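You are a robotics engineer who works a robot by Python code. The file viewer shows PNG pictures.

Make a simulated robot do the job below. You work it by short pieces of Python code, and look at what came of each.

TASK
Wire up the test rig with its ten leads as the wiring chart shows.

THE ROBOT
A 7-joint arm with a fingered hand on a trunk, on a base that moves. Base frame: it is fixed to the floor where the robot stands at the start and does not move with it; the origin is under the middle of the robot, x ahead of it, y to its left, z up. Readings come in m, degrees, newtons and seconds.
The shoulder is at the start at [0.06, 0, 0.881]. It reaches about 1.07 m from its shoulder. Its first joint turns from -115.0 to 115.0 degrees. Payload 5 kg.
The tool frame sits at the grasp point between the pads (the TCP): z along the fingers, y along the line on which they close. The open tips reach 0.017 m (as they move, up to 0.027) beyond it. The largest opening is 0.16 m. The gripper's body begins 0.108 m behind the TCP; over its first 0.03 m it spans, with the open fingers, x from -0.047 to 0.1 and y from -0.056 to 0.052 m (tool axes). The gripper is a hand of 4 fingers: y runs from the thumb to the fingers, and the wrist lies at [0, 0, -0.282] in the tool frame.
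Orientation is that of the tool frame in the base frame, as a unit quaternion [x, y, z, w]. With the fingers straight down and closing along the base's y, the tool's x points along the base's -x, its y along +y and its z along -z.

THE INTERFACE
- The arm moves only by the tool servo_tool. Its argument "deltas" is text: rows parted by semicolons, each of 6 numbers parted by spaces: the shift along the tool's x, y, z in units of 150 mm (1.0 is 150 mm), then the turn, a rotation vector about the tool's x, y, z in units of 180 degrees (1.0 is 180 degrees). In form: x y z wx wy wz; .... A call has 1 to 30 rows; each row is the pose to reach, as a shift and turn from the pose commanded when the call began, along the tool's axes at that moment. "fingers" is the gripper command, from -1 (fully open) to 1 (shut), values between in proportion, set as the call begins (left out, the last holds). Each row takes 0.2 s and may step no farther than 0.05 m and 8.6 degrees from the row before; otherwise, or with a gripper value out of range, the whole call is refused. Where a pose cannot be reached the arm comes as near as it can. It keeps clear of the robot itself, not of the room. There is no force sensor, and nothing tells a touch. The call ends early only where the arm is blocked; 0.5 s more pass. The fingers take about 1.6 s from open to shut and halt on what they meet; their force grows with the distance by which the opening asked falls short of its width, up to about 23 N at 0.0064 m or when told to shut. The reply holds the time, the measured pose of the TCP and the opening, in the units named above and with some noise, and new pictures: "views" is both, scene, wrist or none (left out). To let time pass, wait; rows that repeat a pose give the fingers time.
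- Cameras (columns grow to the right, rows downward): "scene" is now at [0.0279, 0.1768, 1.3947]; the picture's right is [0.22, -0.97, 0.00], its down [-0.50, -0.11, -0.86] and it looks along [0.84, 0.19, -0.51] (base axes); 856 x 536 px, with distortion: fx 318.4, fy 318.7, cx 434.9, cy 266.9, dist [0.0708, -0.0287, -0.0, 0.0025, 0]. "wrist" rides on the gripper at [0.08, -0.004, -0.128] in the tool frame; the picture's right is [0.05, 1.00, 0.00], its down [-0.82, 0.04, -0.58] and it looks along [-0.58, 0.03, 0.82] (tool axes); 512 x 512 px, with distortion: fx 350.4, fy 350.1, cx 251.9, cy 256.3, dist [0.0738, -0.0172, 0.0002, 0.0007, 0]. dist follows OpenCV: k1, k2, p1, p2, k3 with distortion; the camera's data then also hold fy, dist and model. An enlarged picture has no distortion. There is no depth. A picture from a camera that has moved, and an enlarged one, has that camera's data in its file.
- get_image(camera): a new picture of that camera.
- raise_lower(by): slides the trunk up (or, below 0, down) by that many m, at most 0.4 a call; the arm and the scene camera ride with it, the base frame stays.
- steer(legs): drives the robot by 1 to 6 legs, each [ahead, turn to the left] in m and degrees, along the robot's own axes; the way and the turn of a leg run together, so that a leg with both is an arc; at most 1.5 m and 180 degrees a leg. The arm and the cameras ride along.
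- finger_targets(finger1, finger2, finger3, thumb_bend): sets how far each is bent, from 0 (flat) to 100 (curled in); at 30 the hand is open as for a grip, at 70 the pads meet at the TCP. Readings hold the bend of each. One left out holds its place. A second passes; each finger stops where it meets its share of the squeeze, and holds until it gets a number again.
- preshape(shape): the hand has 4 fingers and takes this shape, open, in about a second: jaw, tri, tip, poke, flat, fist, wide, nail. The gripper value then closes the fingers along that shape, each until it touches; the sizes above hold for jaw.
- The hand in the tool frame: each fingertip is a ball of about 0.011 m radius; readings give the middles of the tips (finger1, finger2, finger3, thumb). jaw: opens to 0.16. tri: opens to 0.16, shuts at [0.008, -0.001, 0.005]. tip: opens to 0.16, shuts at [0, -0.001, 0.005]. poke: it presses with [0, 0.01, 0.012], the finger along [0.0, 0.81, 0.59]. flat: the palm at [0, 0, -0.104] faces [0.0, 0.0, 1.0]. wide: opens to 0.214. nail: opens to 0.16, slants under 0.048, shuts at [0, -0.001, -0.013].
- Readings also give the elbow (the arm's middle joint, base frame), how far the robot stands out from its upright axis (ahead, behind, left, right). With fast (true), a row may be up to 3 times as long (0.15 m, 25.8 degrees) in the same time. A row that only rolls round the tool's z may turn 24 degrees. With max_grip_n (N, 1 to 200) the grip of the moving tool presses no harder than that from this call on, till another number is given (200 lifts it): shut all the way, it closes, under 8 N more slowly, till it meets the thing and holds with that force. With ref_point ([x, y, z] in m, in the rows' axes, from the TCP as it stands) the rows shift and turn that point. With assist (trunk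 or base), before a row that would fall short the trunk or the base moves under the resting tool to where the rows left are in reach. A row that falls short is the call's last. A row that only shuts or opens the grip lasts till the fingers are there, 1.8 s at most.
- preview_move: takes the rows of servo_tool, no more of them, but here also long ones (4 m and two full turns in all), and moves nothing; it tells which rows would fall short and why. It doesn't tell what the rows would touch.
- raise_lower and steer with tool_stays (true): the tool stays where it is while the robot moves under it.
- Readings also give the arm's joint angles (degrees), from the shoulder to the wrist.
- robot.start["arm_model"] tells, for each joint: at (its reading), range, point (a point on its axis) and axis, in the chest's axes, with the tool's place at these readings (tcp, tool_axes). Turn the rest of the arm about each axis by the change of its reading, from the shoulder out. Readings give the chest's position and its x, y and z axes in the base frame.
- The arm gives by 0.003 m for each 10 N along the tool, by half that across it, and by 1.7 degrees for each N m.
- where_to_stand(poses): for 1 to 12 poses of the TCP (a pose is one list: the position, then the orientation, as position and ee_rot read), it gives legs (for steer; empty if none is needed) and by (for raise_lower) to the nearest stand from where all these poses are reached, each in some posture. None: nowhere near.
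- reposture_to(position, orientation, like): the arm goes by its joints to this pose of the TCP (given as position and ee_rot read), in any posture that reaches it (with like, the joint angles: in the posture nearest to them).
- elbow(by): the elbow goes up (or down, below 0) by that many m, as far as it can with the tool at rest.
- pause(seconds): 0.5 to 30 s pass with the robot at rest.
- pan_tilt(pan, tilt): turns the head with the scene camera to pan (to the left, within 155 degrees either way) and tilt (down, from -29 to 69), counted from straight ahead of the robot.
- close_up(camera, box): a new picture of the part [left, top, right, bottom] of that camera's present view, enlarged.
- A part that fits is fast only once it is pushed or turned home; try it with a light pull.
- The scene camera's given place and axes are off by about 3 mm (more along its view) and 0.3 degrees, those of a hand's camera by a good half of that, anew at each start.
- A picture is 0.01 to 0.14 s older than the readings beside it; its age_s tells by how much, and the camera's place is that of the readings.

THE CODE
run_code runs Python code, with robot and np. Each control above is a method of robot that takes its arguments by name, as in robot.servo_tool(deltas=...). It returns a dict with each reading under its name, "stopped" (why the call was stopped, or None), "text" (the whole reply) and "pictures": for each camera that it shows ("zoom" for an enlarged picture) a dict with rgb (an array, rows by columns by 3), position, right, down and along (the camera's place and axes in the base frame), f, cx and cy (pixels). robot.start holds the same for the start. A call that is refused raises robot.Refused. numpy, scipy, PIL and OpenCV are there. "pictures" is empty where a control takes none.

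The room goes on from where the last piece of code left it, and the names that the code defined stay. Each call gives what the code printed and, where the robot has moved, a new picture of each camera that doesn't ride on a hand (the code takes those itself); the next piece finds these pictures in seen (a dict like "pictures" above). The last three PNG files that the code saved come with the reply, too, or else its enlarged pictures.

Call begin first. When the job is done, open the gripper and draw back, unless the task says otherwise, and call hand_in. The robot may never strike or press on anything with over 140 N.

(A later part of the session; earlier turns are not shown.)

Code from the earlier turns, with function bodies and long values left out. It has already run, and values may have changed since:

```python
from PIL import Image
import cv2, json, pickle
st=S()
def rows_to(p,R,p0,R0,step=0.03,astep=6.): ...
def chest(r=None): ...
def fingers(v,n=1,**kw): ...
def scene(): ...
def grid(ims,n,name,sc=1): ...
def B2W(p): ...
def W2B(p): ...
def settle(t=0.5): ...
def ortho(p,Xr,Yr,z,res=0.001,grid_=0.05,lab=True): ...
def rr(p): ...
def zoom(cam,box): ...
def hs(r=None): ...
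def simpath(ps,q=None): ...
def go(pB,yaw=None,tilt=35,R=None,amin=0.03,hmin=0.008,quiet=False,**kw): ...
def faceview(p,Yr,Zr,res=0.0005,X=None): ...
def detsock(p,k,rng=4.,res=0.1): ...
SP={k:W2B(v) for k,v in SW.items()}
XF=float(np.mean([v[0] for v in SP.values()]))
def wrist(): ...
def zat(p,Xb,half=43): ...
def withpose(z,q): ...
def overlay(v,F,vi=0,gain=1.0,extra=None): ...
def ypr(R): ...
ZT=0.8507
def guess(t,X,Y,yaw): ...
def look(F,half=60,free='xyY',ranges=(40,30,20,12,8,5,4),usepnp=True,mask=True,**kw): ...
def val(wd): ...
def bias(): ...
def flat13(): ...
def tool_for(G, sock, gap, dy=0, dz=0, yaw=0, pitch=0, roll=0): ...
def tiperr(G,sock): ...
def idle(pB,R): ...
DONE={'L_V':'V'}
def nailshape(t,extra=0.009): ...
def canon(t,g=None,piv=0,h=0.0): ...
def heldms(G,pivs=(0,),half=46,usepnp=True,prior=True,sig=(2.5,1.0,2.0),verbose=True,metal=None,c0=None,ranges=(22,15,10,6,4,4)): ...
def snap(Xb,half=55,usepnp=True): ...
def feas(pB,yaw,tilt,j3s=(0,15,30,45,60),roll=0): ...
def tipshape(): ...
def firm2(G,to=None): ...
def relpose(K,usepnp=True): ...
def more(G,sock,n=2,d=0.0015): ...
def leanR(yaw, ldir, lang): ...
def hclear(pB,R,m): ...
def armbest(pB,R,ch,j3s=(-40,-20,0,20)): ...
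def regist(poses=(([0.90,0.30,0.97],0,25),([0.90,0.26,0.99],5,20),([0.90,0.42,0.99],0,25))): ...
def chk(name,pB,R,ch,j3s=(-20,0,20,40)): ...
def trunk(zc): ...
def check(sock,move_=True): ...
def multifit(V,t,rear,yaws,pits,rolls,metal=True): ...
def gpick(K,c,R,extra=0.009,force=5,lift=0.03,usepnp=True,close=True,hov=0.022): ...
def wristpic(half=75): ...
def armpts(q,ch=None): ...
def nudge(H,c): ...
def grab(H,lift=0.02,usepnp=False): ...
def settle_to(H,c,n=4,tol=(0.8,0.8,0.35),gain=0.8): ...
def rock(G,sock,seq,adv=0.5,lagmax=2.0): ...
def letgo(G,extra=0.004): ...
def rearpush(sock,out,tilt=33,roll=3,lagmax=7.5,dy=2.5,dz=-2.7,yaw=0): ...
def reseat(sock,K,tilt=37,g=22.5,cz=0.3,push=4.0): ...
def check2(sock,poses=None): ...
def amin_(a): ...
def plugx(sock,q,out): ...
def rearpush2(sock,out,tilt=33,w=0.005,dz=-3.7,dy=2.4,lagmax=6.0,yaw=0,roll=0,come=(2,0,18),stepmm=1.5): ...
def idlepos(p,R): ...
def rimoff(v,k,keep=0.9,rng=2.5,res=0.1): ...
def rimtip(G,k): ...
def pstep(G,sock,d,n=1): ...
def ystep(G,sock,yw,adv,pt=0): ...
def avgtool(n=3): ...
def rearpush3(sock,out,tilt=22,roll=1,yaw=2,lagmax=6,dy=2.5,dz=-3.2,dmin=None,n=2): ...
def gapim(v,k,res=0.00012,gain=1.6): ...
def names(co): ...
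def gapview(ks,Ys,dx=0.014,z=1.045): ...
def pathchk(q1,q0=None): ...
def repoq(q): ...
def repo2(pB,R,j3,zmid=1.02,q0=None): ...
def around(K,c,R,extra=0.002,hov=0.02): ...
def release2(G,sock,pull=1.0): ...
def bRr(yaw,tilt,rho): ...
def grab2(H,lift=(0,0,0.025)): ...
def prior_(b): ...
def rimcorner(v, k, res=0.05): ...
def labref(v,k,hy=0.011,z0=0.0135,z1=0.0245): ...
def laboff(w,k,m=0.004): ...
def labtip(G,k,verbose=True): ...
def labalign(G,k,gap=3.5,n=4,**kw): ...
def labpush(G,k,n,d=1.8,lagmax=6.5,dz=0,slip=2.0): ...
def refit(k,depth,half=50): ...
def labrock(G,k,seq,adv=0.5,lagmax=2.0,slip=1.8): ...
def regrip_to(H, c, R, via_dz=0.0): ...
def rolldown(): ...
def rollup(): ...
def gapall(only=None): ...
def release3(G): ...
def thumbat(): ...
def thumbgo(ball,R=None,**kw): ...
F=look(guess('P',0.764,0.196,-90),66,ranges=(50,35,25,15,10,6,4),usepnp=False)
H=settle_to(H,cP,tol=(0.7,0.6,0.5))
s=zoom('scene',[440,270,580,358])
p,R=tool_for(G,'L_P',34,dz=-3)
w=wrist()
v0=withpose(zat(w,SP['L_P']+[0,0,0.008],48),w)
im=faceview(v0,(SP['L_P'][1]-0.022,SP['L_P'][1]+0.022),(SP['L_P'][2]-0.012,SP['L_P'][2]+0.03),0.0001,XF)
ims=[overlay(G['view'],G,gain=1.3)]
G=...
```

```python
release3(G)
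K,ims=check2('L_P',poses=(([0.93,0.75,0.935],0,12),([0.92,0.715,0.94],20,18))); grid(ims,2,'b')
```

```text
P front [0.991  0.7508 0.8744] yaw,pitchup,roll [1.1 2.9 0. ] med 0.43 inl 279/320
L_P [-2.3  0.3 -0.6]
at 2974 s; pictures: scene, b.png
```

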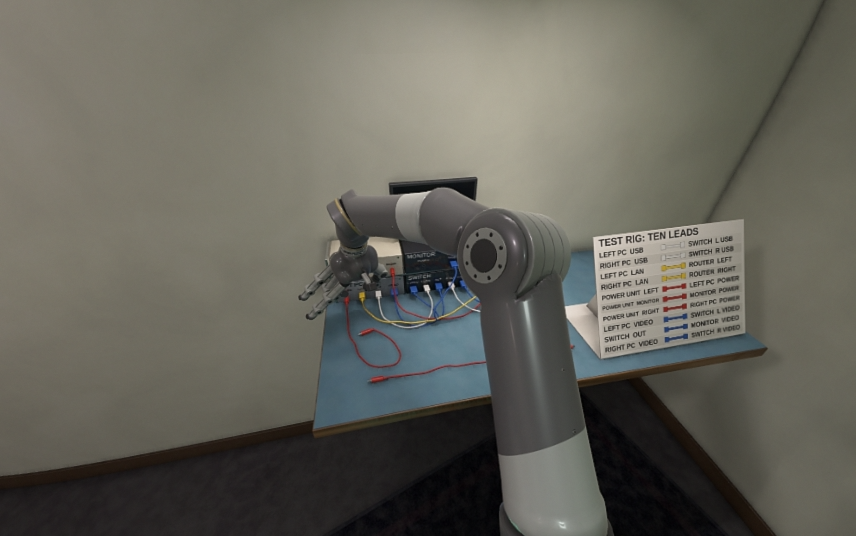

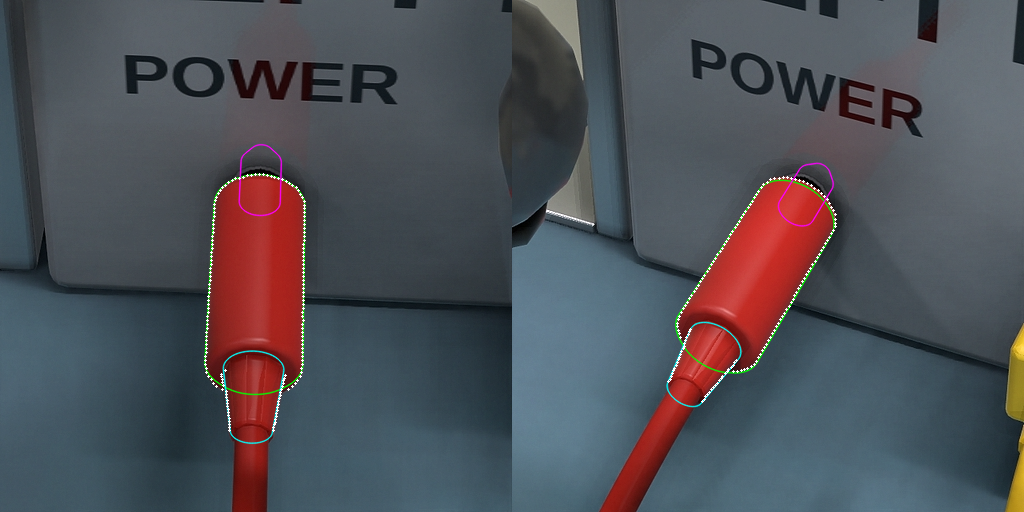

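```python
def repress(k,K,c,R,extra=0.003,n=8,lagmax=6.5,home=None):
    H=around(K,c,R,extra=extra); H=settle_to(H,c,n=3,tol=(0.7,0.5,0.5)); print(idle(W2B(st.cp),st.cR),np.round(st.r['joint angles'])); ims=[overlay(H['view'],H,gain=1.3)]
    if not(H['inl']>85 and np.abs(H['c']-c).max()<1.2): print('CHECK'); grid(ims+[rr(H['w'])],2,'b'); return H
    fingers(1,2,max_grip_n=200); flat13()
    G=heldms(H,(0,-3),sig=(1,1,1),ranges=(12,8,6,4,4)); print(np.round(tiperr(G,k),1)); yw,pit,_=ypr(G['R'])
    G=rock(G,k,[(-yw*0.7,-pit*0.7)],adv=0); c00=G['c'].copy(); off0=G['off'][0]
    for i in range(n):
        G=more(G,k,1,0.0014)
        if off0-G['off'][0]>lagmax or np.abs(G['c']-c00).max()>1.8: break
    print(ypr(G['R']),idle(W2B(G['tool'][0]),G['tool'][1])); grid(ims+[overlay(G['view'],G,gain=1.3),rr(G['w'])],3,'b'); return G
cP2=(-23.3,2.4,-2.3)
go([0.925,0.75,0.925],R=bRr(1,40,-6),hmin=-0.002,quiet=True)
G=repress('L_P',K,cP2,bRr(1,43,-7))
```

```text
ypr [1.2 3.4 0.1] inl 110/111 c [-24.3   2.4  -2.5] piv 39.5 side -0.2 roll -7.0 off [ 0.2  0.7 -0.5] pnp 1
ypr [1.2 3.5 0.1] inl 107/109 c [-23.3   2.3  -2.7] piv 39.5 side -0.2 roll -7.0 off [ 0.5 -0.5  0.4] pnp 0
finger3 to face 5.6 mm, finger1 over bench -14.8 mm [-17.  36.  13.  94. -80.  36. -20.]
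ypr [1.2 3.6 0.1] inl 58/60 c [-23.2   2.1  -2.4] piv 39.4 side -0.1 roll -7.0 off [ 0.5  0.4 -0.5] pnp 1
[7.6 0.2 0. ]
  yw -0.8 pt -2.5 s 0.0 tip [ 7.5  0.2 -0.1] ypr [-0.1  0.9  0.2] c [-23.2   2.1  -2.3] piv 39.7 off [ 0.3  0.7 -0.2]
tip [ 7.6  0.3 -0.1] off [-1.   0.8 -0.3] c [-23.2   2.   -2.3] piv 39.7
tip [ 7.8  0.1 -0.1] off [-2.1  1.5 -0.2] c [-23.2   2.1  -2.3] piv 39.7
tip [ 8.1  0.1 -0. ] off [-3.3  1.4 -0.2] c [-23.3   2.   -2.3] piv 39.6
tip [ 9.3 -0.2 -0. ] off [-3.4  1.2 -0.2] c [-23.2   2.   -2.3] piv 39.6
tip [12.2 -1.   0.3] off [-1.7  1.1  0.5] c [-23.1   2.1  -1.9] piv 39.8
tip [11.8 -0.7  0.1] off [-3.4  1.2  0.8] c [-23.    2.1  -1.9] piv 40.6
tip [11.9 -0.7  0.1] off [-4.7  1.   0.3] c [-23.    2.1  -1.9] piv 39.8
tip [16.1 -0.1 -1.1] off [-1.3  1.1  0.6] c [-22.2   2.3  -0.4] piv 39.7
[-0.9  1.   0.3] finger3 to face -6.8 mm, finger1 over bench -10.3 mm
at 2998 s; pictures: scene, b.png
```

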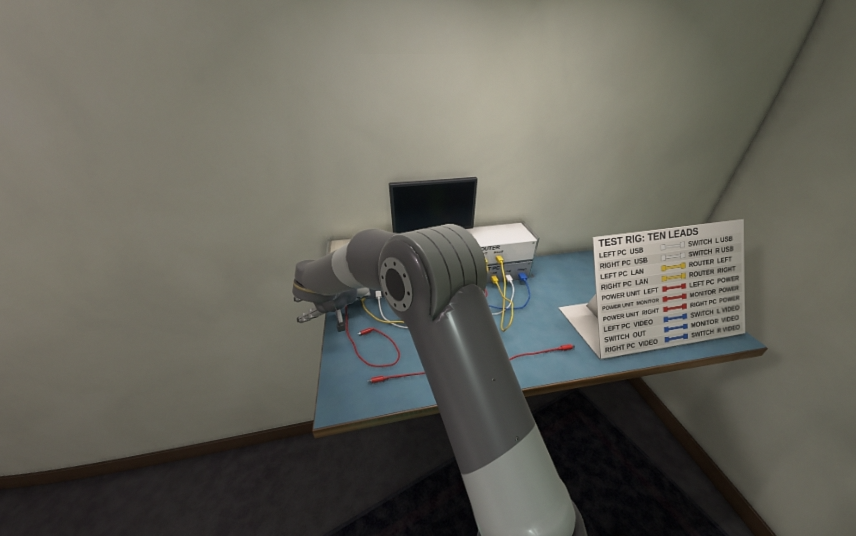

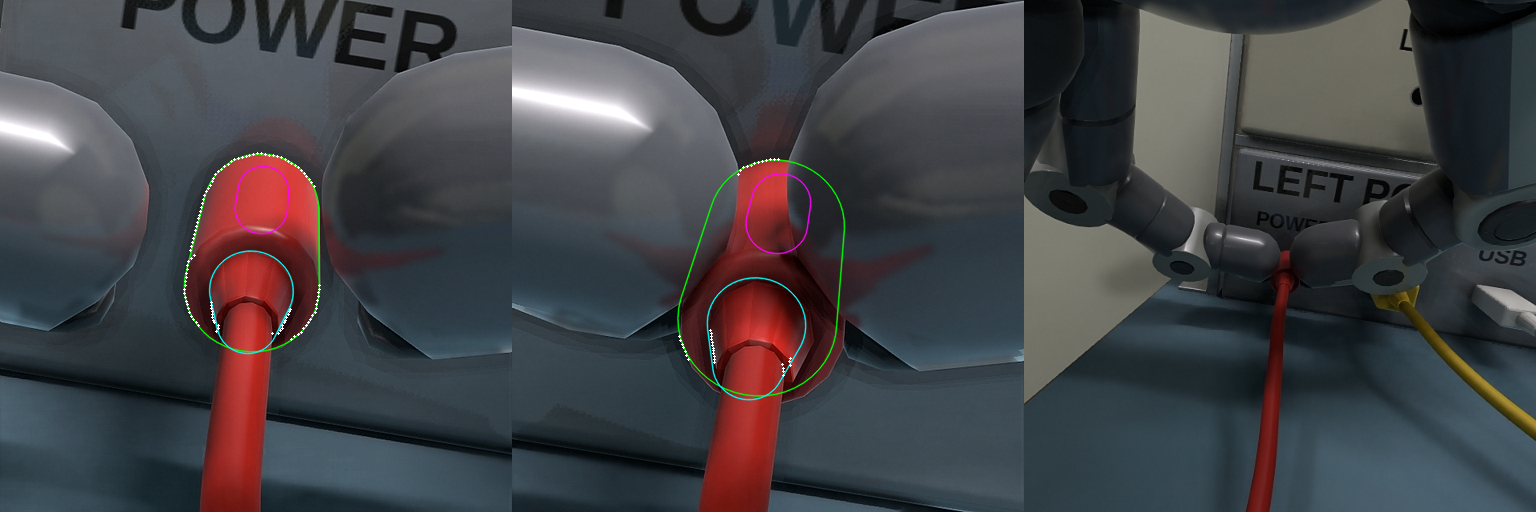

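```python
release3(G)
K,ims=check2('L_P',poses=(([0.93,0.75,0.935],0,12),([0.92,0.715,0.94],20,18))); DONE['L_P']='P'
go([0.85,0.70,0.98],10,5,quiet=True); fingers(val(0.15),max_grip_n=200); flat13(); go([0.78,0.68,1.0],10,0,quiet=True); settle(); w=wrist()
im=ortho(w,(0.66,0.96),(0.50,0.82),ZT+0.005,0.0005,0.02); grid(ims+[im],3,'b')
```

```text
P front [0.9941 0.7507 0.8752] yaw,pitchup,roll [-0.4  0.5  0. ] med 0.38 inl 312/312
L_P [0.8 0.2 0.3]
at 3013 s; pictures: scene, b.png
```

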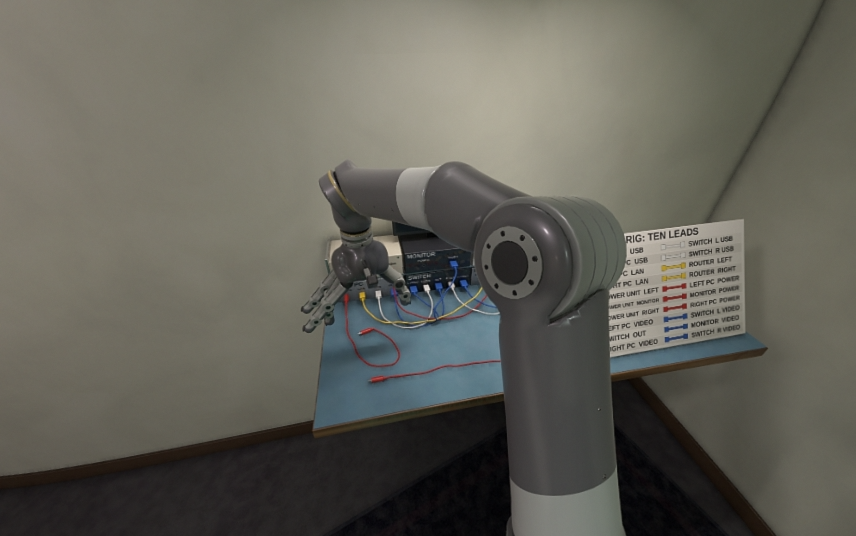

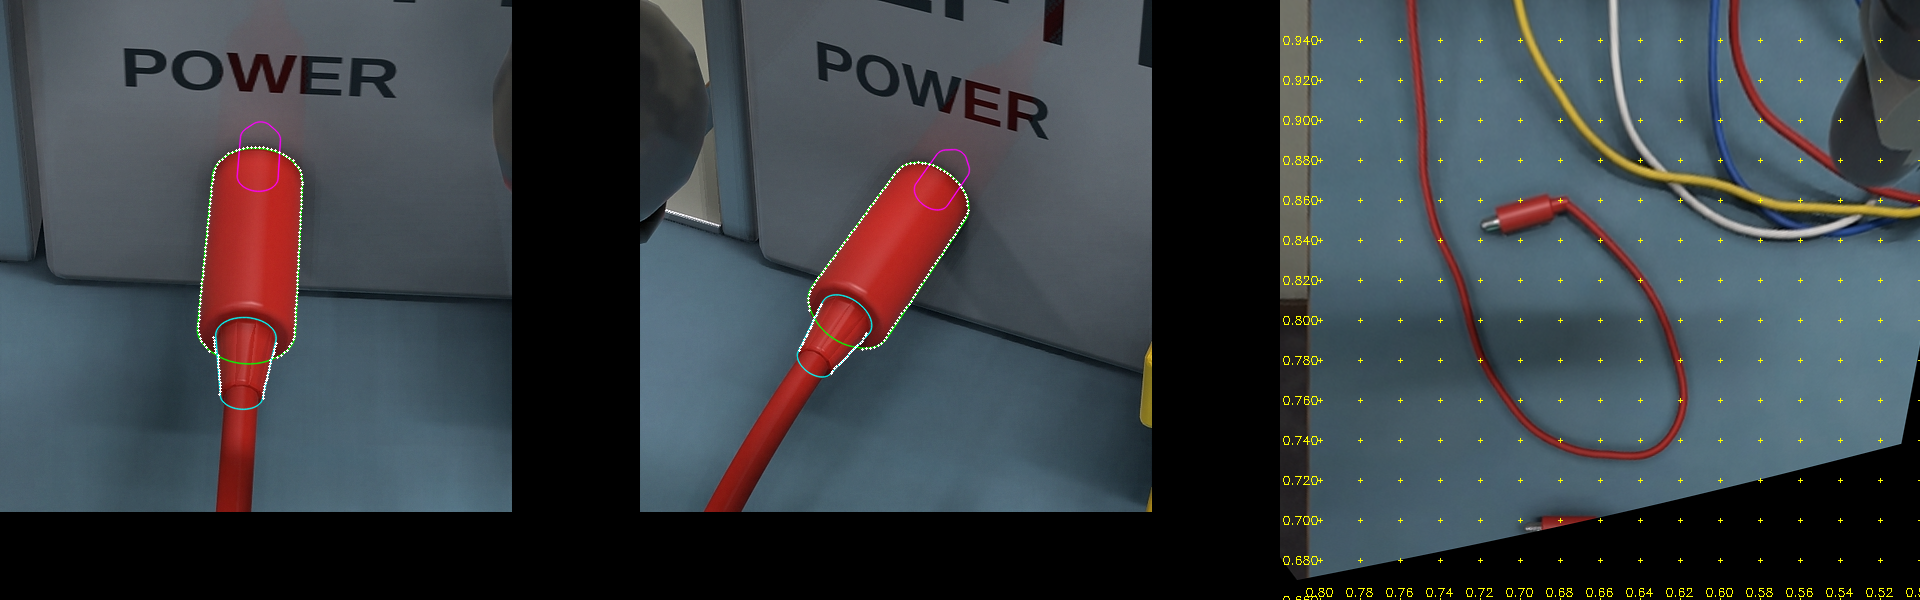

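```python
nailshape('P',0.008); flat13()
chk('pick',[0.856,0.688,0.855],bRr(100,30,4.5),chest(),(80,90,100,105))
go([0.83,0.68,1.02],30,20,quiet=True)
repo2([0.85,0.685,0.97],bRr(85,30,4.5),92)
go([0.855,0.688,0.895],R=bRr(100,28,4.5),step=0.015,hmin=-0.005)
F=look(guess('P',0.85,0.71,105),66,ranges=(50,35,25,15,10,6,4),usepnp=False); grid([overlay(F['view'],F,gain=1.2),rr(F['w'])],2,'b')
print(idlepos(W2B(F['p']-F['R'][:,0]*0.023)-[0,0,0.0025],bRr(100,30,4.5)))
```

```text
pick  | 80: j4 79 j5 -64 j6 87 j7 -179 ri67 | 90: j4 79 j5 -78 j6 95 j7 -176 ri67 | 100: j4 79 j5 -93 j6 104 j7 -175 ri67 | 105: j4 79 j5 -101 j6 109 j7 -176 ri67 hand-chart 0.416
to [0.8211 0.715  1.0199] [  31.   37.   70.   82.  -47.   87. -142.] 30.386995842458447 0.204 0.12
   at [0.821  0.7138 1.02  ] q [  31.   36.   68.   83.  -46.   86. -142.] [ 0.1 -1.2  0.1]
to [0.85   0.6851 0.97  ] [  41.   64.   92.   82.  -68.   90. -160.] 12.227709808896321 0.142 0.067
   at [0.8509 0.6839 0.9697] q [  42.   64.   91.   83.  -67.   90. -160.] [ 1.1 -1.  -0.3]
Traceback (most recent call last):
  File "code319", line 5, in <module>
    go([0.855,0.688,0.895],R=bRr(100,28,4.5),step=0.015,hmin=-0.005)
    ~~^^^^^^^^^^^^^^^^^^^^^^^^^^^^^^^^^^^^^^^^^^^^^^^^^^^^^^^^^^^^^^
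  File "code28", line 15, in go
    raise RuntimeError(f'path refused: ikerr {e:.3f} arm {a} hand {h} q {q.round(0)}')
RuntimeError: path refused: ikerr 0.025 arm ('rig', 0.085) hand ('table', 0.026) q [  35.   77.   95.   77.  -84.  103. -172.]
at 3023 s; pictures: scene
```

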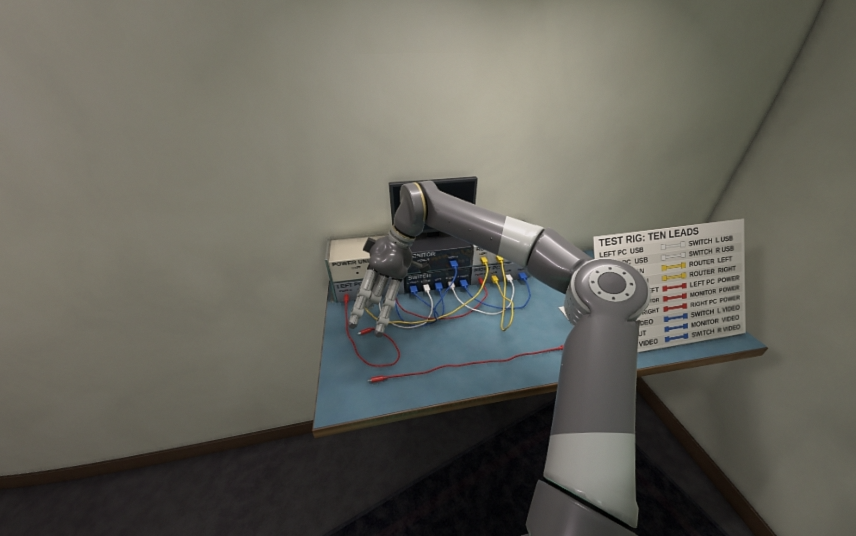

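```python
go([0.854,0.692,0.895],R=bRr(82,12,2),step=0.015,hmin=-0.005)
F=look(guess('P',0.85,0.71,105),66,ranges=(50,35,25,15,10,6,4),usepnp=False); grid([overlay(F['view'],F,gain=1.2),rr(F['w'])],2,'b')
pp=W2B(F['p']-F['R'][:,0]*0.017); pp[2]=0.853; print(pp,idlepos(pp,bRr(82,10,2))); q,e,a,h=simpath(rows_to(B2W(pp),bRr(82,10,2),st.cp,st.cR,0.01,3)); print(q.round(0),e,a)
```

```text
at [0.8541 0.6922 0.8957] q [  31.   59.   80.   83.  -76.   91. -152.] arm ('rig', 0.117) err [0.1 0.2 0.7]
P front [0.849  0.7115 0.8567] yaw,pitchup,roll [105.6  -0.    0. ] med 0.76 inl 158/166
[0.8536 0.6952 0.853 ] [array([0.7251, 0.6805, 0.8674]), array([0.8338, 0.6959, 0.8652]), array([0.7335, 0.7389, 0.8792]), array([0.8754, 0.69  , 0.8659])]
[  30.   61.   77.   85.  -78.   88. -150.] 7.34907007953307e-05 ('rig', 0.103)
at 3025 s; pictures: scene, b.png
```

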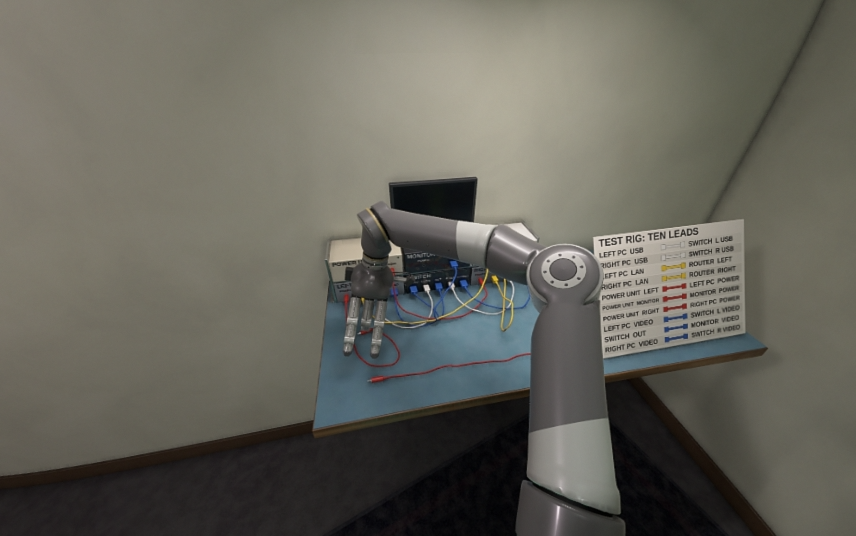

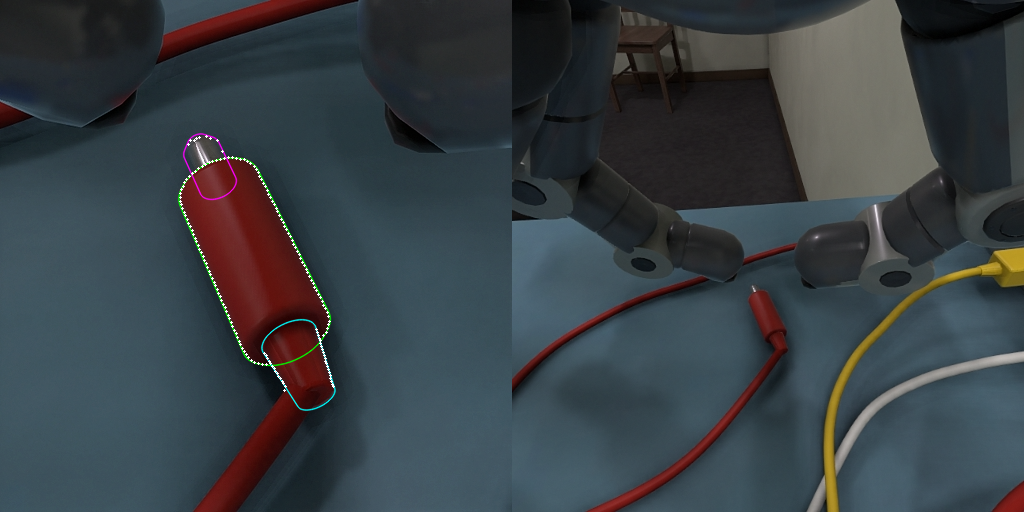

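```python
R1_=bRr(96,7,1); p=W2B(F['p']-F['R'][:,0]*0.017+R1_[:,1]*0.002); p[2]=0.8528
fingers(val(0.015),2,max_grip_n=200); flat13()
go(p+[0,0,0.018],R=R1_,hmin=-0.03,step=0.01); b=bias()*0.7
go(p-b,hmin=-0.03,step=0.004,quiet=True); fingers(1,3,max_grip_n=5); hs(); go(p-b+[0,0,0.018],hmin=-0.03,step=0.005,quiet=True); flat13()
z=snap(W2B(st.cp),55,usepnp=False); ims=[np.clip(z['rgb']*1.3,0,255).astype(np.uint8)]
go([0.808,0.682,0.871],R=bRr(45,7,1),hmin=-0.03,step=0.008); b=bias()*0.7; go(np.array([0.808,0.682,0.8533])-b,hmin=-0.03,step=0.004,quiet=True)
fingers(val(0.014),2,max_grip_n=200); flat13(); go([0.804,0.678,0.893],R=bRr(45,28,5),hmin=-0.03,step=0.008,quiet=True)
F=look(guess('P',0.821,0.693,45),66,ranges=(50,35,25,15,10,6,4),usepnp=False); grid(ims+[overlay(F['view'],F,gain=1.2),rr(F['w'])],3,'b')
```

```text
at [0.8511 0.6936 0.8708] q [  27.   59.   75.   82.  -79.   93. -166.] arm ('rig', 0.105) err [-0.5 -1.3  0. ]
w 0.0037 bend [6.0, 74.0, 17.0, 59.0] [[0.0305, 0.119, -0.0102], [0.0006, 0.0119, -0.012], [-0.0303, 0.1064, -0.0008], [0.0001, -0.0159, -0.0138]]
at [0.8079 0.6813 0.8711] q [  35.   53.   79.   98.  -78.   82. -103.] arm ('rig', 0.167) err [-0.1 -0.7  0.1]
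fit failed need at least one array to concatenate
P front [0.821  0.693  0.8567] yaw,pitchup,roll [45. -0.  0.] med 9.00 inl 0/0
at 3048 s; pictures: scene, b.png
```

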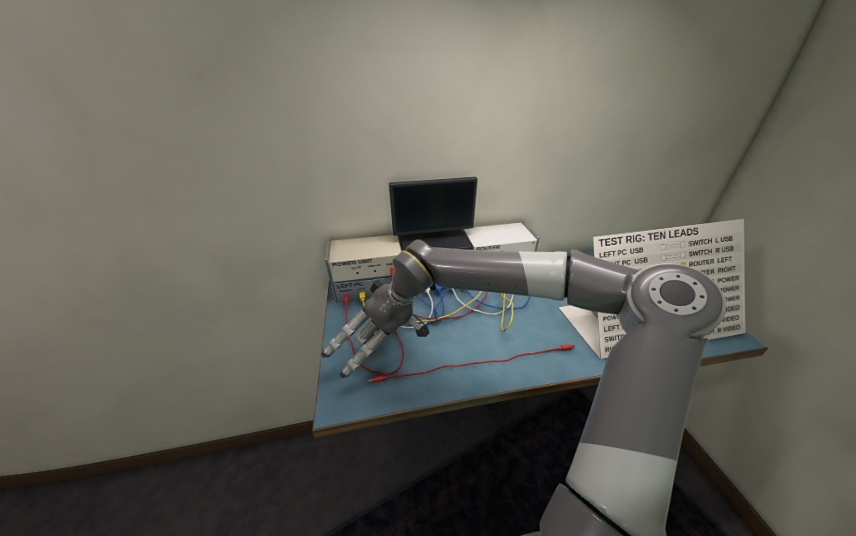

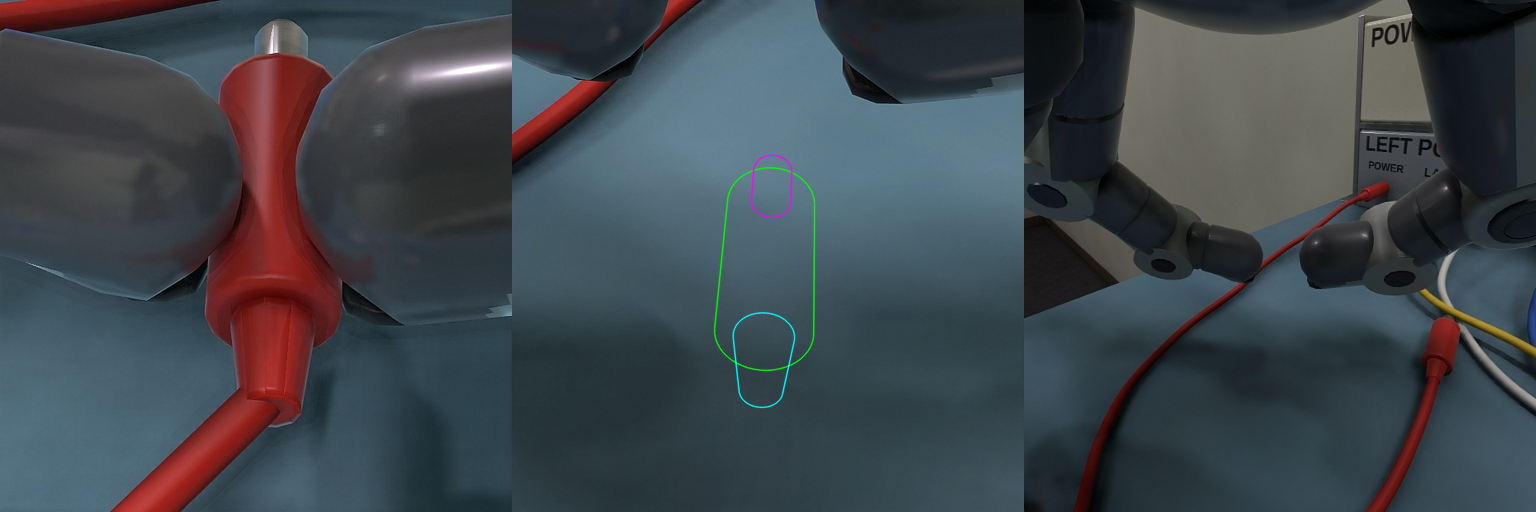

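```python
go([0.83,0.65,0.96],20,5,quiet=True); fingers(val(0.10),max_grip_n=200); flat13(); settle(); w=wrist()
im=ortho(w,(0.74,0.94),(0.54,0.78),ZT+0.006,0.0004,0.02); grid([im,rr(w)],2,'b')
```

```text
at 3053 s; pictures: scene, b.png
```

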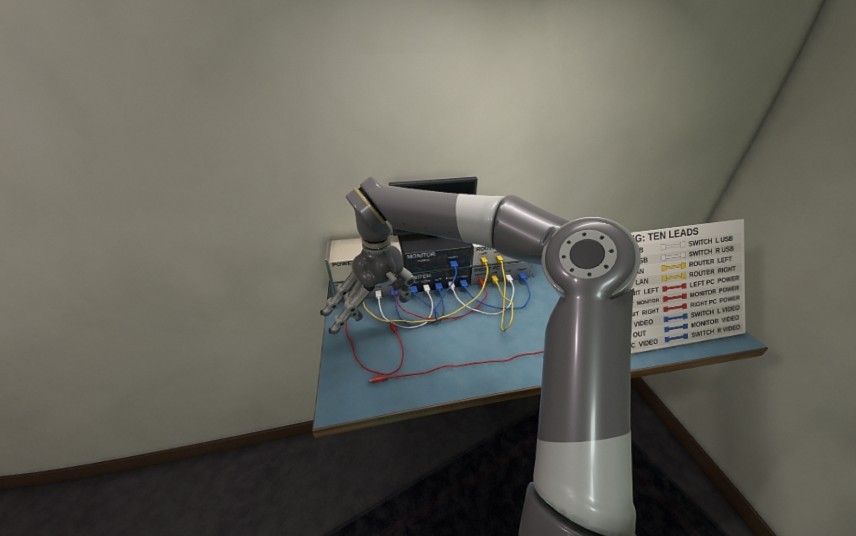

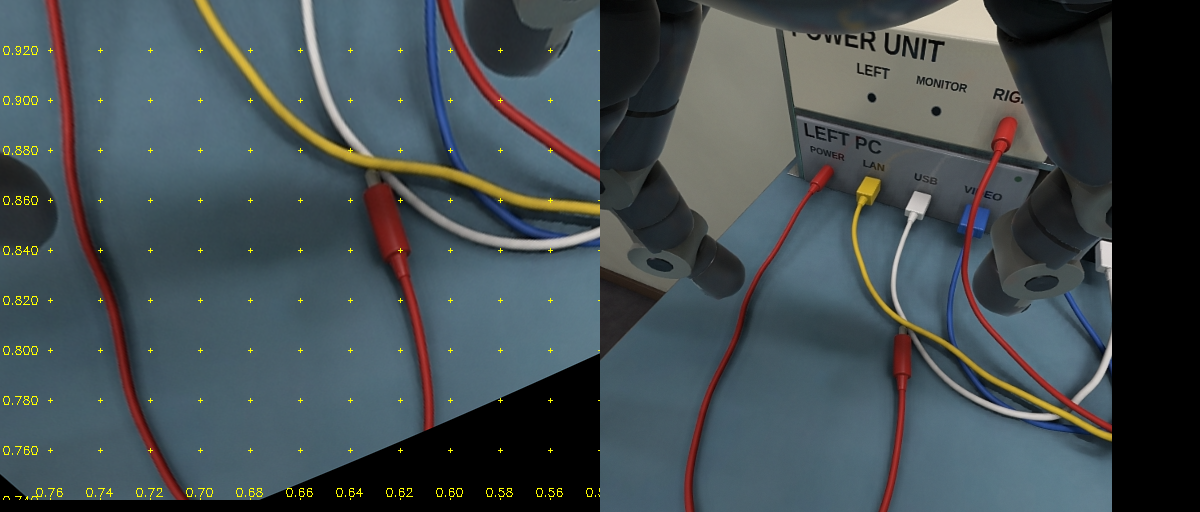

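```python
fingers(val(0.018),3,max_grip_n=200); flat13()
go([0.846,0.624,0.893],R=bRr(15,8,0),hmin=-0.005,step=0.012,quiet=True)
F=look(guess('P',0.864,0.629,17),62,ranges=(50,35,25,15,10,6,4),usepnp=False); ims=[overlay(F['view'],F,gain=1.2)]; assert F['inl']>100
yw=ypr(F['R'])[0]; R1_=bRr(yw-3,6,0); p=W2B(F['p']-F['R'][:,0]*0.020+R1_[:,1]*0.002); p[2]=0.8528
fingers(val(0.013),2,max_grip_n=200); flat13()
go(p+[0,0,0.018],R=R1_,hmin=-0.03,step=0.01,quiet=True); b=bias()*0.7
go(p-b,hmin=-0.03,step=0.004,quiet=True); fingers(1,3,max_grip_n=5); hs(); go(p-b+[-0.012,-0.002,0.006],hmin=-0.03,step=0.004,quiet=True); go(p-b+[-0.02,0,0.018],hmin=-0.03,step=0.005,quiet=True); flat13()
G=heldms(canon('P',21,6,-3.5),(0,-5,5),half=52,usepnp=False,sig=(2.5,1.5,2)); ims.append(overlay(G['view'],G,gain=1.2)); grid(ims+[rr(G['w'])],3,'b')
```

```text
P front [0.864  0.6285 0.8567] yaw,pitchup,roll [17.7 -0.   0. ] med 0.26 inl 186/199
w 0.0036 bend [7.0, 74.0, 12.0, 60.0] [[0.0304, 0.1185, -0.0085], [-0.0001, 0.0113, -0.0114], [-0.0302, 0.1118, -0.0051], [-0.0005, -0.0152, -0.0144]]
ypr [14.5  0.9  0.3] inl 148/154 c [-19.6   1.9  -4.5] piv 5.1 side -0.0 roll -0.0 off [-1.3  0.3  0.7] pnp 0
at 3072 s; pictures: scene, b.png
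```

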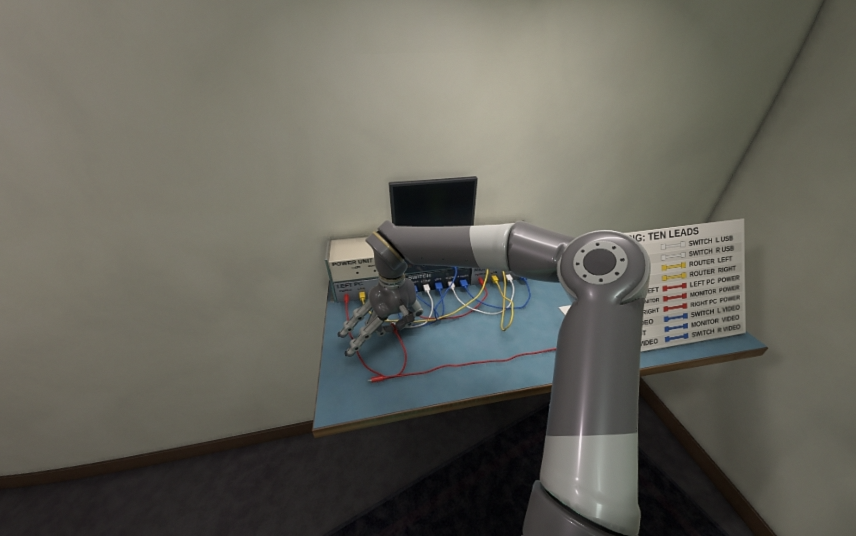

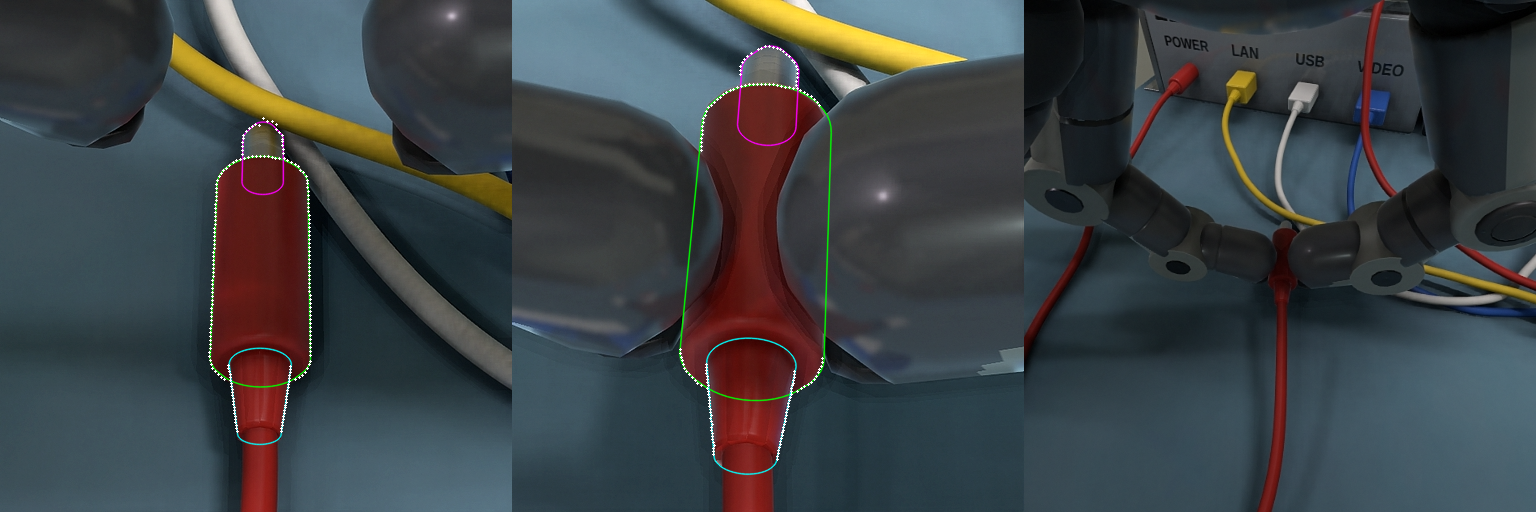

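```python
go([0.825,0.655,0.870],R=bRr(12,6,0),hmin=-0.03,step=0.008,quiet=True); b=bias()*0.7; go(np.array([0.825,0.655,0.8532])-b,hmin=-0.03,step=0.004,quiet=True)
fingers(val(0.009),1,max_grip_n=200); flat13()
H=heldms(G,half=54,prior=False,sig=(1.5,1.5,1.5),usepnp=False); ims=[overlay(H['view'],H,gain=1.2)]
if H['inl']>100:
    H=regrip_to(H,(-22.8,H['c'][1],-2.3),bRr(ypr(H['R'])[0]*0.5+6,40,6.3)); ims.append(overlay(H['view'],H,gain=1.2)); hs()
grid(ims+[rr(H['w'])],3,'b')
```

```text
ypr [30.   0.4  0.1] inl 162/165 c [-20.    1.6  -3.9] piv 5.6 side 18.3 roll -0.1 off [ 0.3  1.  -0.2] pnp 0
ypr [32.3  0.4  0.3] inl 63/66 c [-24.7   2.7  -1.4] piv 40.6 side 11.3 roll 6.1 off [ 0.6 -0.3  0.3] pnp 0
w 0.1311 bend [0.0, 72.0, 0.0, 59.0] [[0.0304, 0.1261, -0.0162], [0.0002, 0.015, -0.0116], [-0.0298, 0.1257, -0.016], [0.0001, -0.0169, -0.0137]]
at 3083 s; pictures: scene, b.png
```

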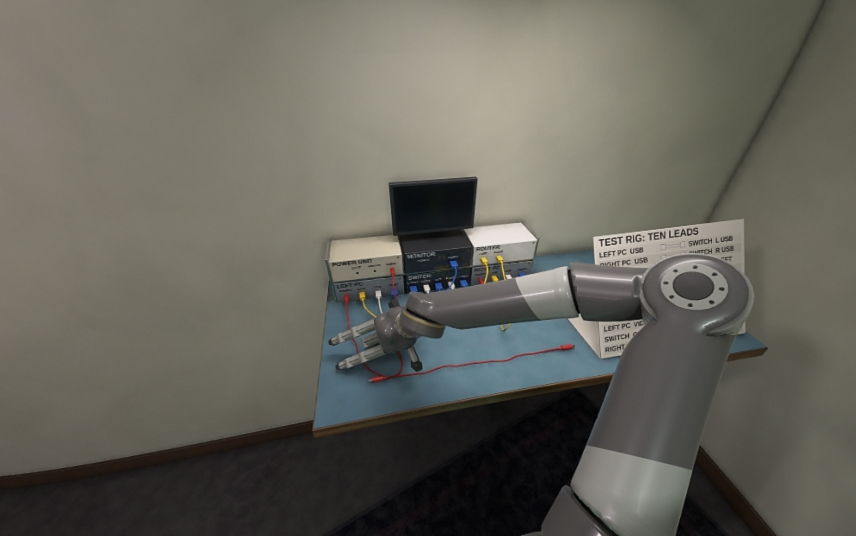

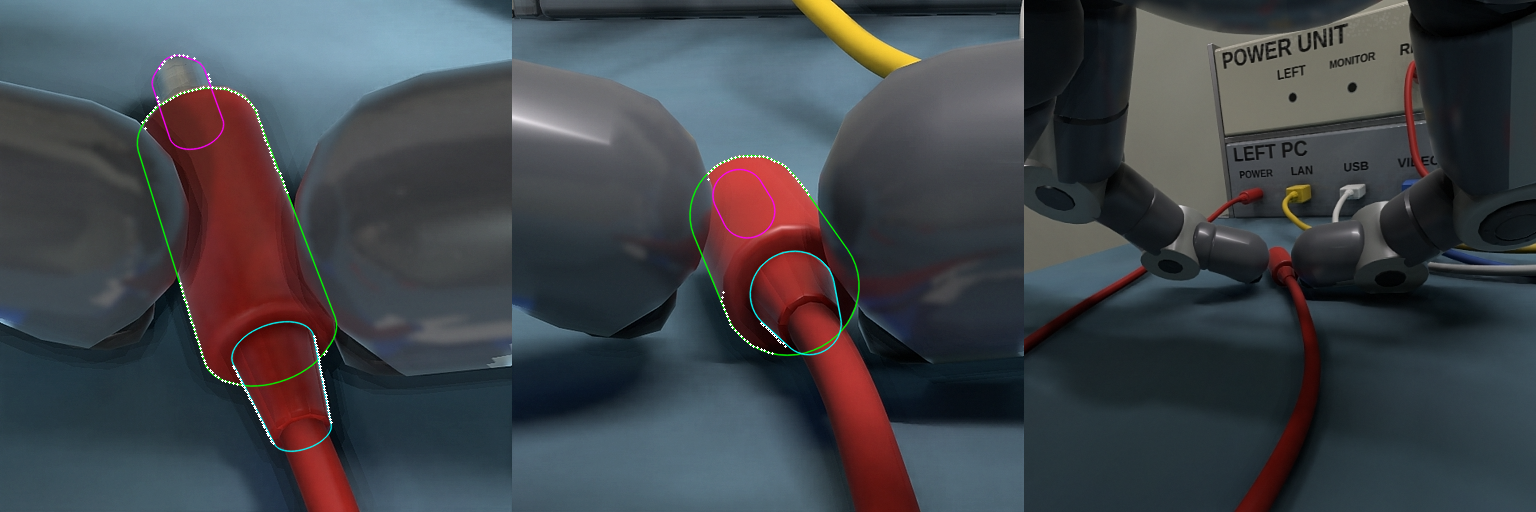

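```python
H=regrip_to(H,(-22.6,H['c'][1],-2.4),bRr(31,40,6.3)); 
cP=(-22.6,H['c'][1],-2.4); H=settle_to(H,cP,n=2,tol=(0.8,2,0.6)); i0=overlay(H['view'],H,gain=1.2)
if H['inl']>55 and abs(H['c'][0]+22.6)<1.2 and H['c'][2]<-1.6:
    G,ims=grab2(H); grid([i0]+ims,3,'b')
else: grid([i0,rr(H['w'])],2,'b')
```

```text
ypr [32.2  0.4  0.4] inl 95/95 c [-23.    2.5  -2.3] piv 39.9 side 1.2 roll 6.0 off [-1.9 -0.3  1.7] pnp 0
ypr [34.   0.2  1.3] inl 56/56 c [-23.2   1.8  -2. ] piv 40.3 side 2.8 roll 6.0 off [-1.9  1.9  1.4] pnp 0
w 0.0017 bend [7.0, 73.0, 25.0, 86.0] [[0.0289, 0.1194, -0.0104], [-0.0005, 0.0119, -0.0106], [-0.0295, 0.0971, 0.0034], [0.0003, -0.0152, -0.0147]]
ypr [33.1  0.6  0.5] inl 53/53 c [-23.6   1.5  -1.6] piv 39.8 side 2.0 roll 5.9 off [-0.8  0.5  0.4] pnp 0
w 0.1294 bend [0.0, 73.0, 0.0, 86.0] [[0.0297, 0.1253, -0.0153], [-0.0005, 0.0119, -0.0106], [-0.0304, 0.1254, -0.0157], [0.0003, -0.0152, -0.0147]]
at 3091 s; pictures: scene, b.png
```

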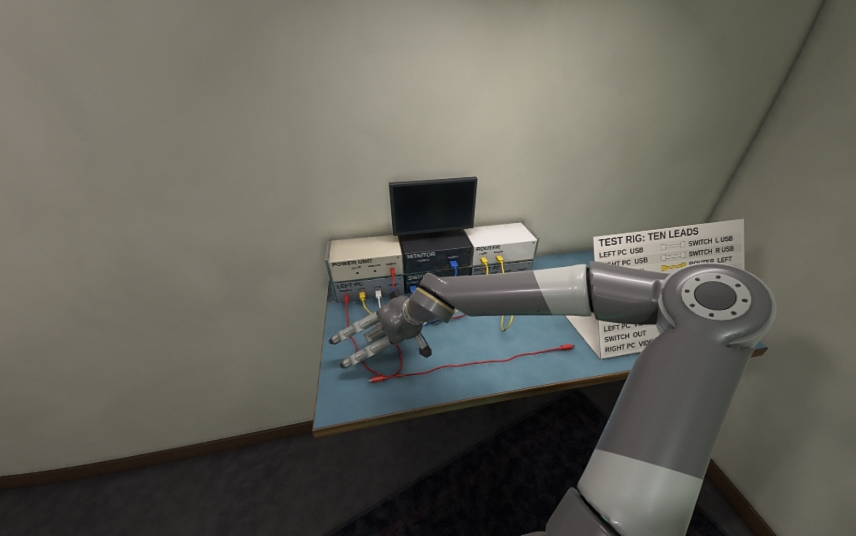

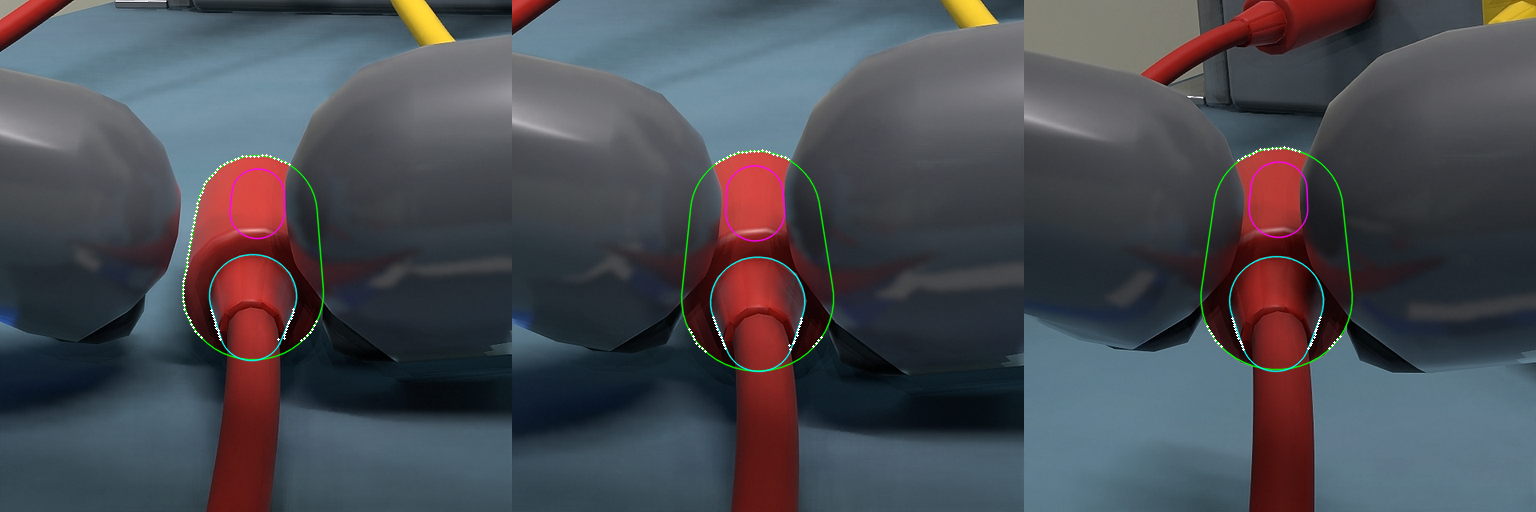

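```python
k='PU_L'
pp=W2B(st.cp); print(pp)
go([pp[0],pp[1],0.93],step=0.015,hmin=-0.03)
go([pp[0]+0.01,pp[1]+0.01,0.975],step=0.015,hmin=-0.03)
p,R=tool_for(G,k,90,dz=0); print(p)
go(p,R=R,step=0.012,astep=3)
G=heldms(G,(0,-3),sig=(1,1,1),ranges=(12,8,6,4,4)); print(np.round(tiperr(G,k),1),ypr(G['R']))
s=scene()
grid([overlay(G['view'],G,gain=1.3),rr(G['w'])],2,'b')
```

```text
[0.8245 0.6551 0.8787]
at [0.8241 0.6545 0.9297] q [ 64.  54.  94. 122. -86.  43. -64.] arm ('table', 0.18) err [-0.3 -0.6 -0.3]
at [0.8334 0.665  0.9749] q [ 62.  53.  98. 117. -81.  48. -69.] arm ('table', 0.226) err [-1.1 -0.1 -0.1]
[0.8708 0.7098 0.9515]
at [0.8718 0.7091 0.9525] q [ 31.  35.  74. 110. -98.  60. -21.] arm ('table', 0.204) err [ 1.  -0.7  1. ]
ypr [-0.3  0.1 -5.9] inl 52/53 c [-24.    1.5  -1.3] piv 39.8 side 1.7 roll 5.9 off [ 0.4  0.7 -0.2] pnp 1
[-89.1   0.5  -0.4] [-0.3  0.1 -5.9]
at 3097 s; pictures: scene, b.png
```

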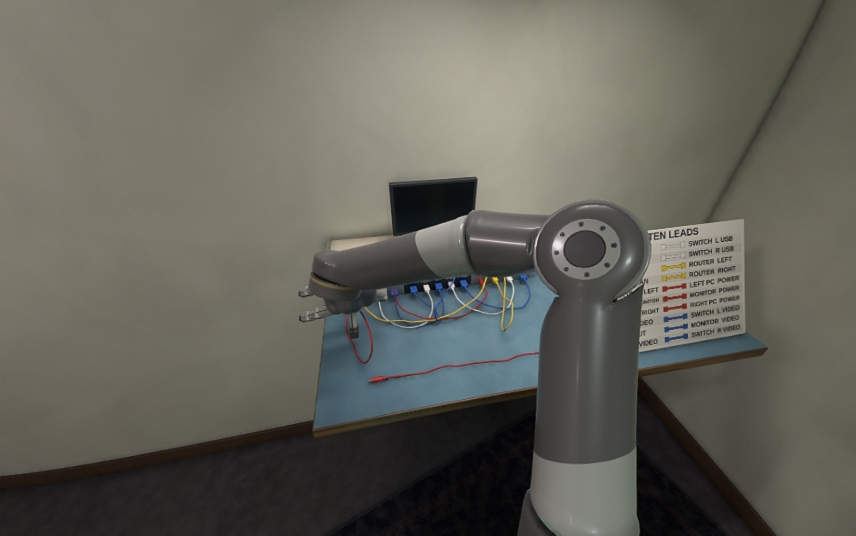

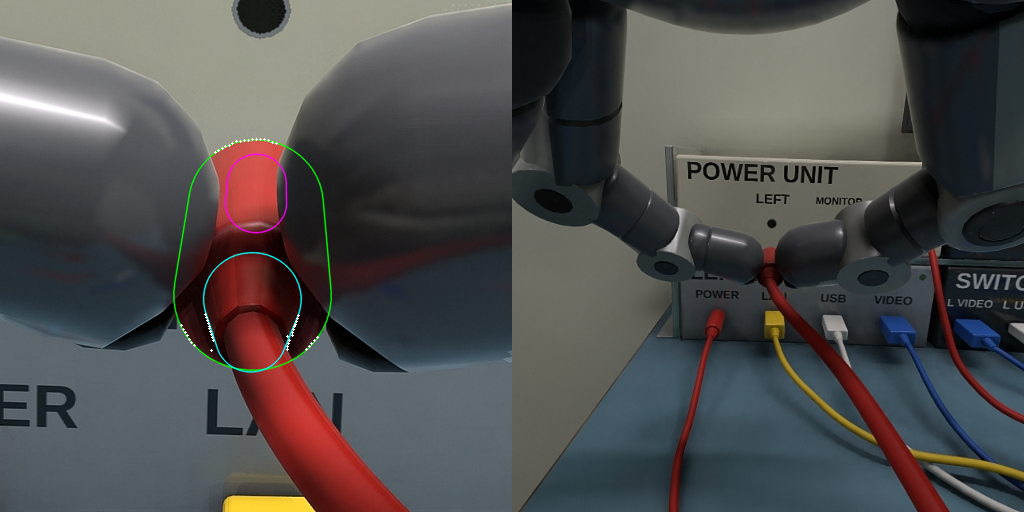

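```python
p,R=tool_for(G,k,34,dz=-8); go(p,R=R,step=0.008,hmin=-0.03)
G=heldms(G,(0,-3),sig=(1,1,1),ranges=(12,8,6,4,4)); print(np.round(tiperr(G,k),1),ypr(G['R']))
w=G['w']; v0=withpose(zat(w,SP[k]+[0,0,0.008],48),w)
print(detsock(v0,k,rng=3)[1:], SP[k])
T=labref(v0,k,hy=0.009)
grid([overlay(G['view'],G,gain=1.3),v0['rgb'],np.repeat(cv2.resize(T,None,fx=2.8,fy=2.8)[...,None],3,2).astype(np.uint8)],3,'b')
```

```text
at [0.9265 0.7096 0.9447] q [  26.   40.   68.  101. -100.   61.  -27.] arm ('rig', 0.169) err [ 0.2 -0.1  1. ]
ypr [-0.3  0.4 -5.9] inl 56/56 c [-24.4   1.5  -1.1] piv 39.6 side 1.7 roll 5.9 off [ 0.7  0.3 -0.2] pnp 1
[-32.9   0.1  -8.2] [-0.3  0.4 -5.9]
(1.1511775255203247, array([0.9933, 0.7086, 0.9534])) [0.9933 0.7084 0.9532]
at 3100 s; pictures: scene, b.png
```

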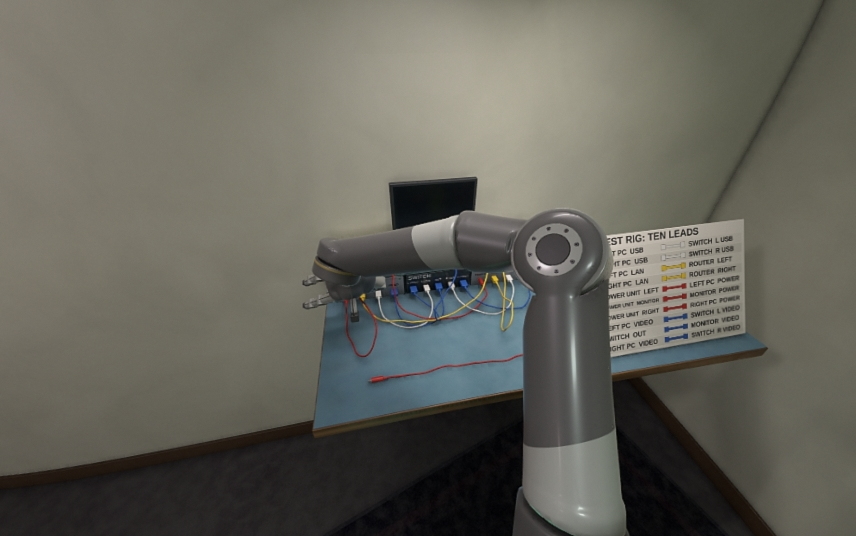

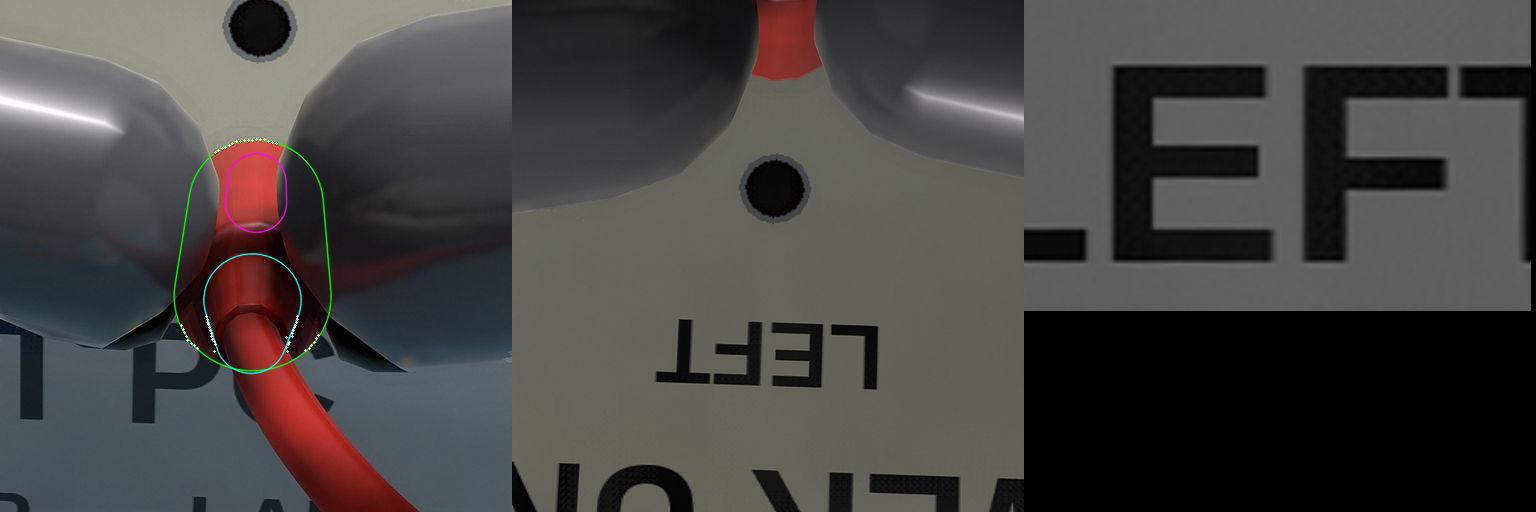

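```python
G=labalign(G,k,gap=3.5,pitch=0.5)
grid([overlay(G['view'],G,gain=1.3),rr(G['w'])],2,'b')
```

```text
lab [-1.7  0.2] 0.98 tip [-3.63 -0.   -0.11] ypr [-0.4  0.6 -5.9] c [-24.7   1.4  -1.1] piv 39.3 off [-0.3 -1.5  0.1] inl 57 finger3 to face 9.0 mm,
at 3102 s; pictures: scene, b.png
```

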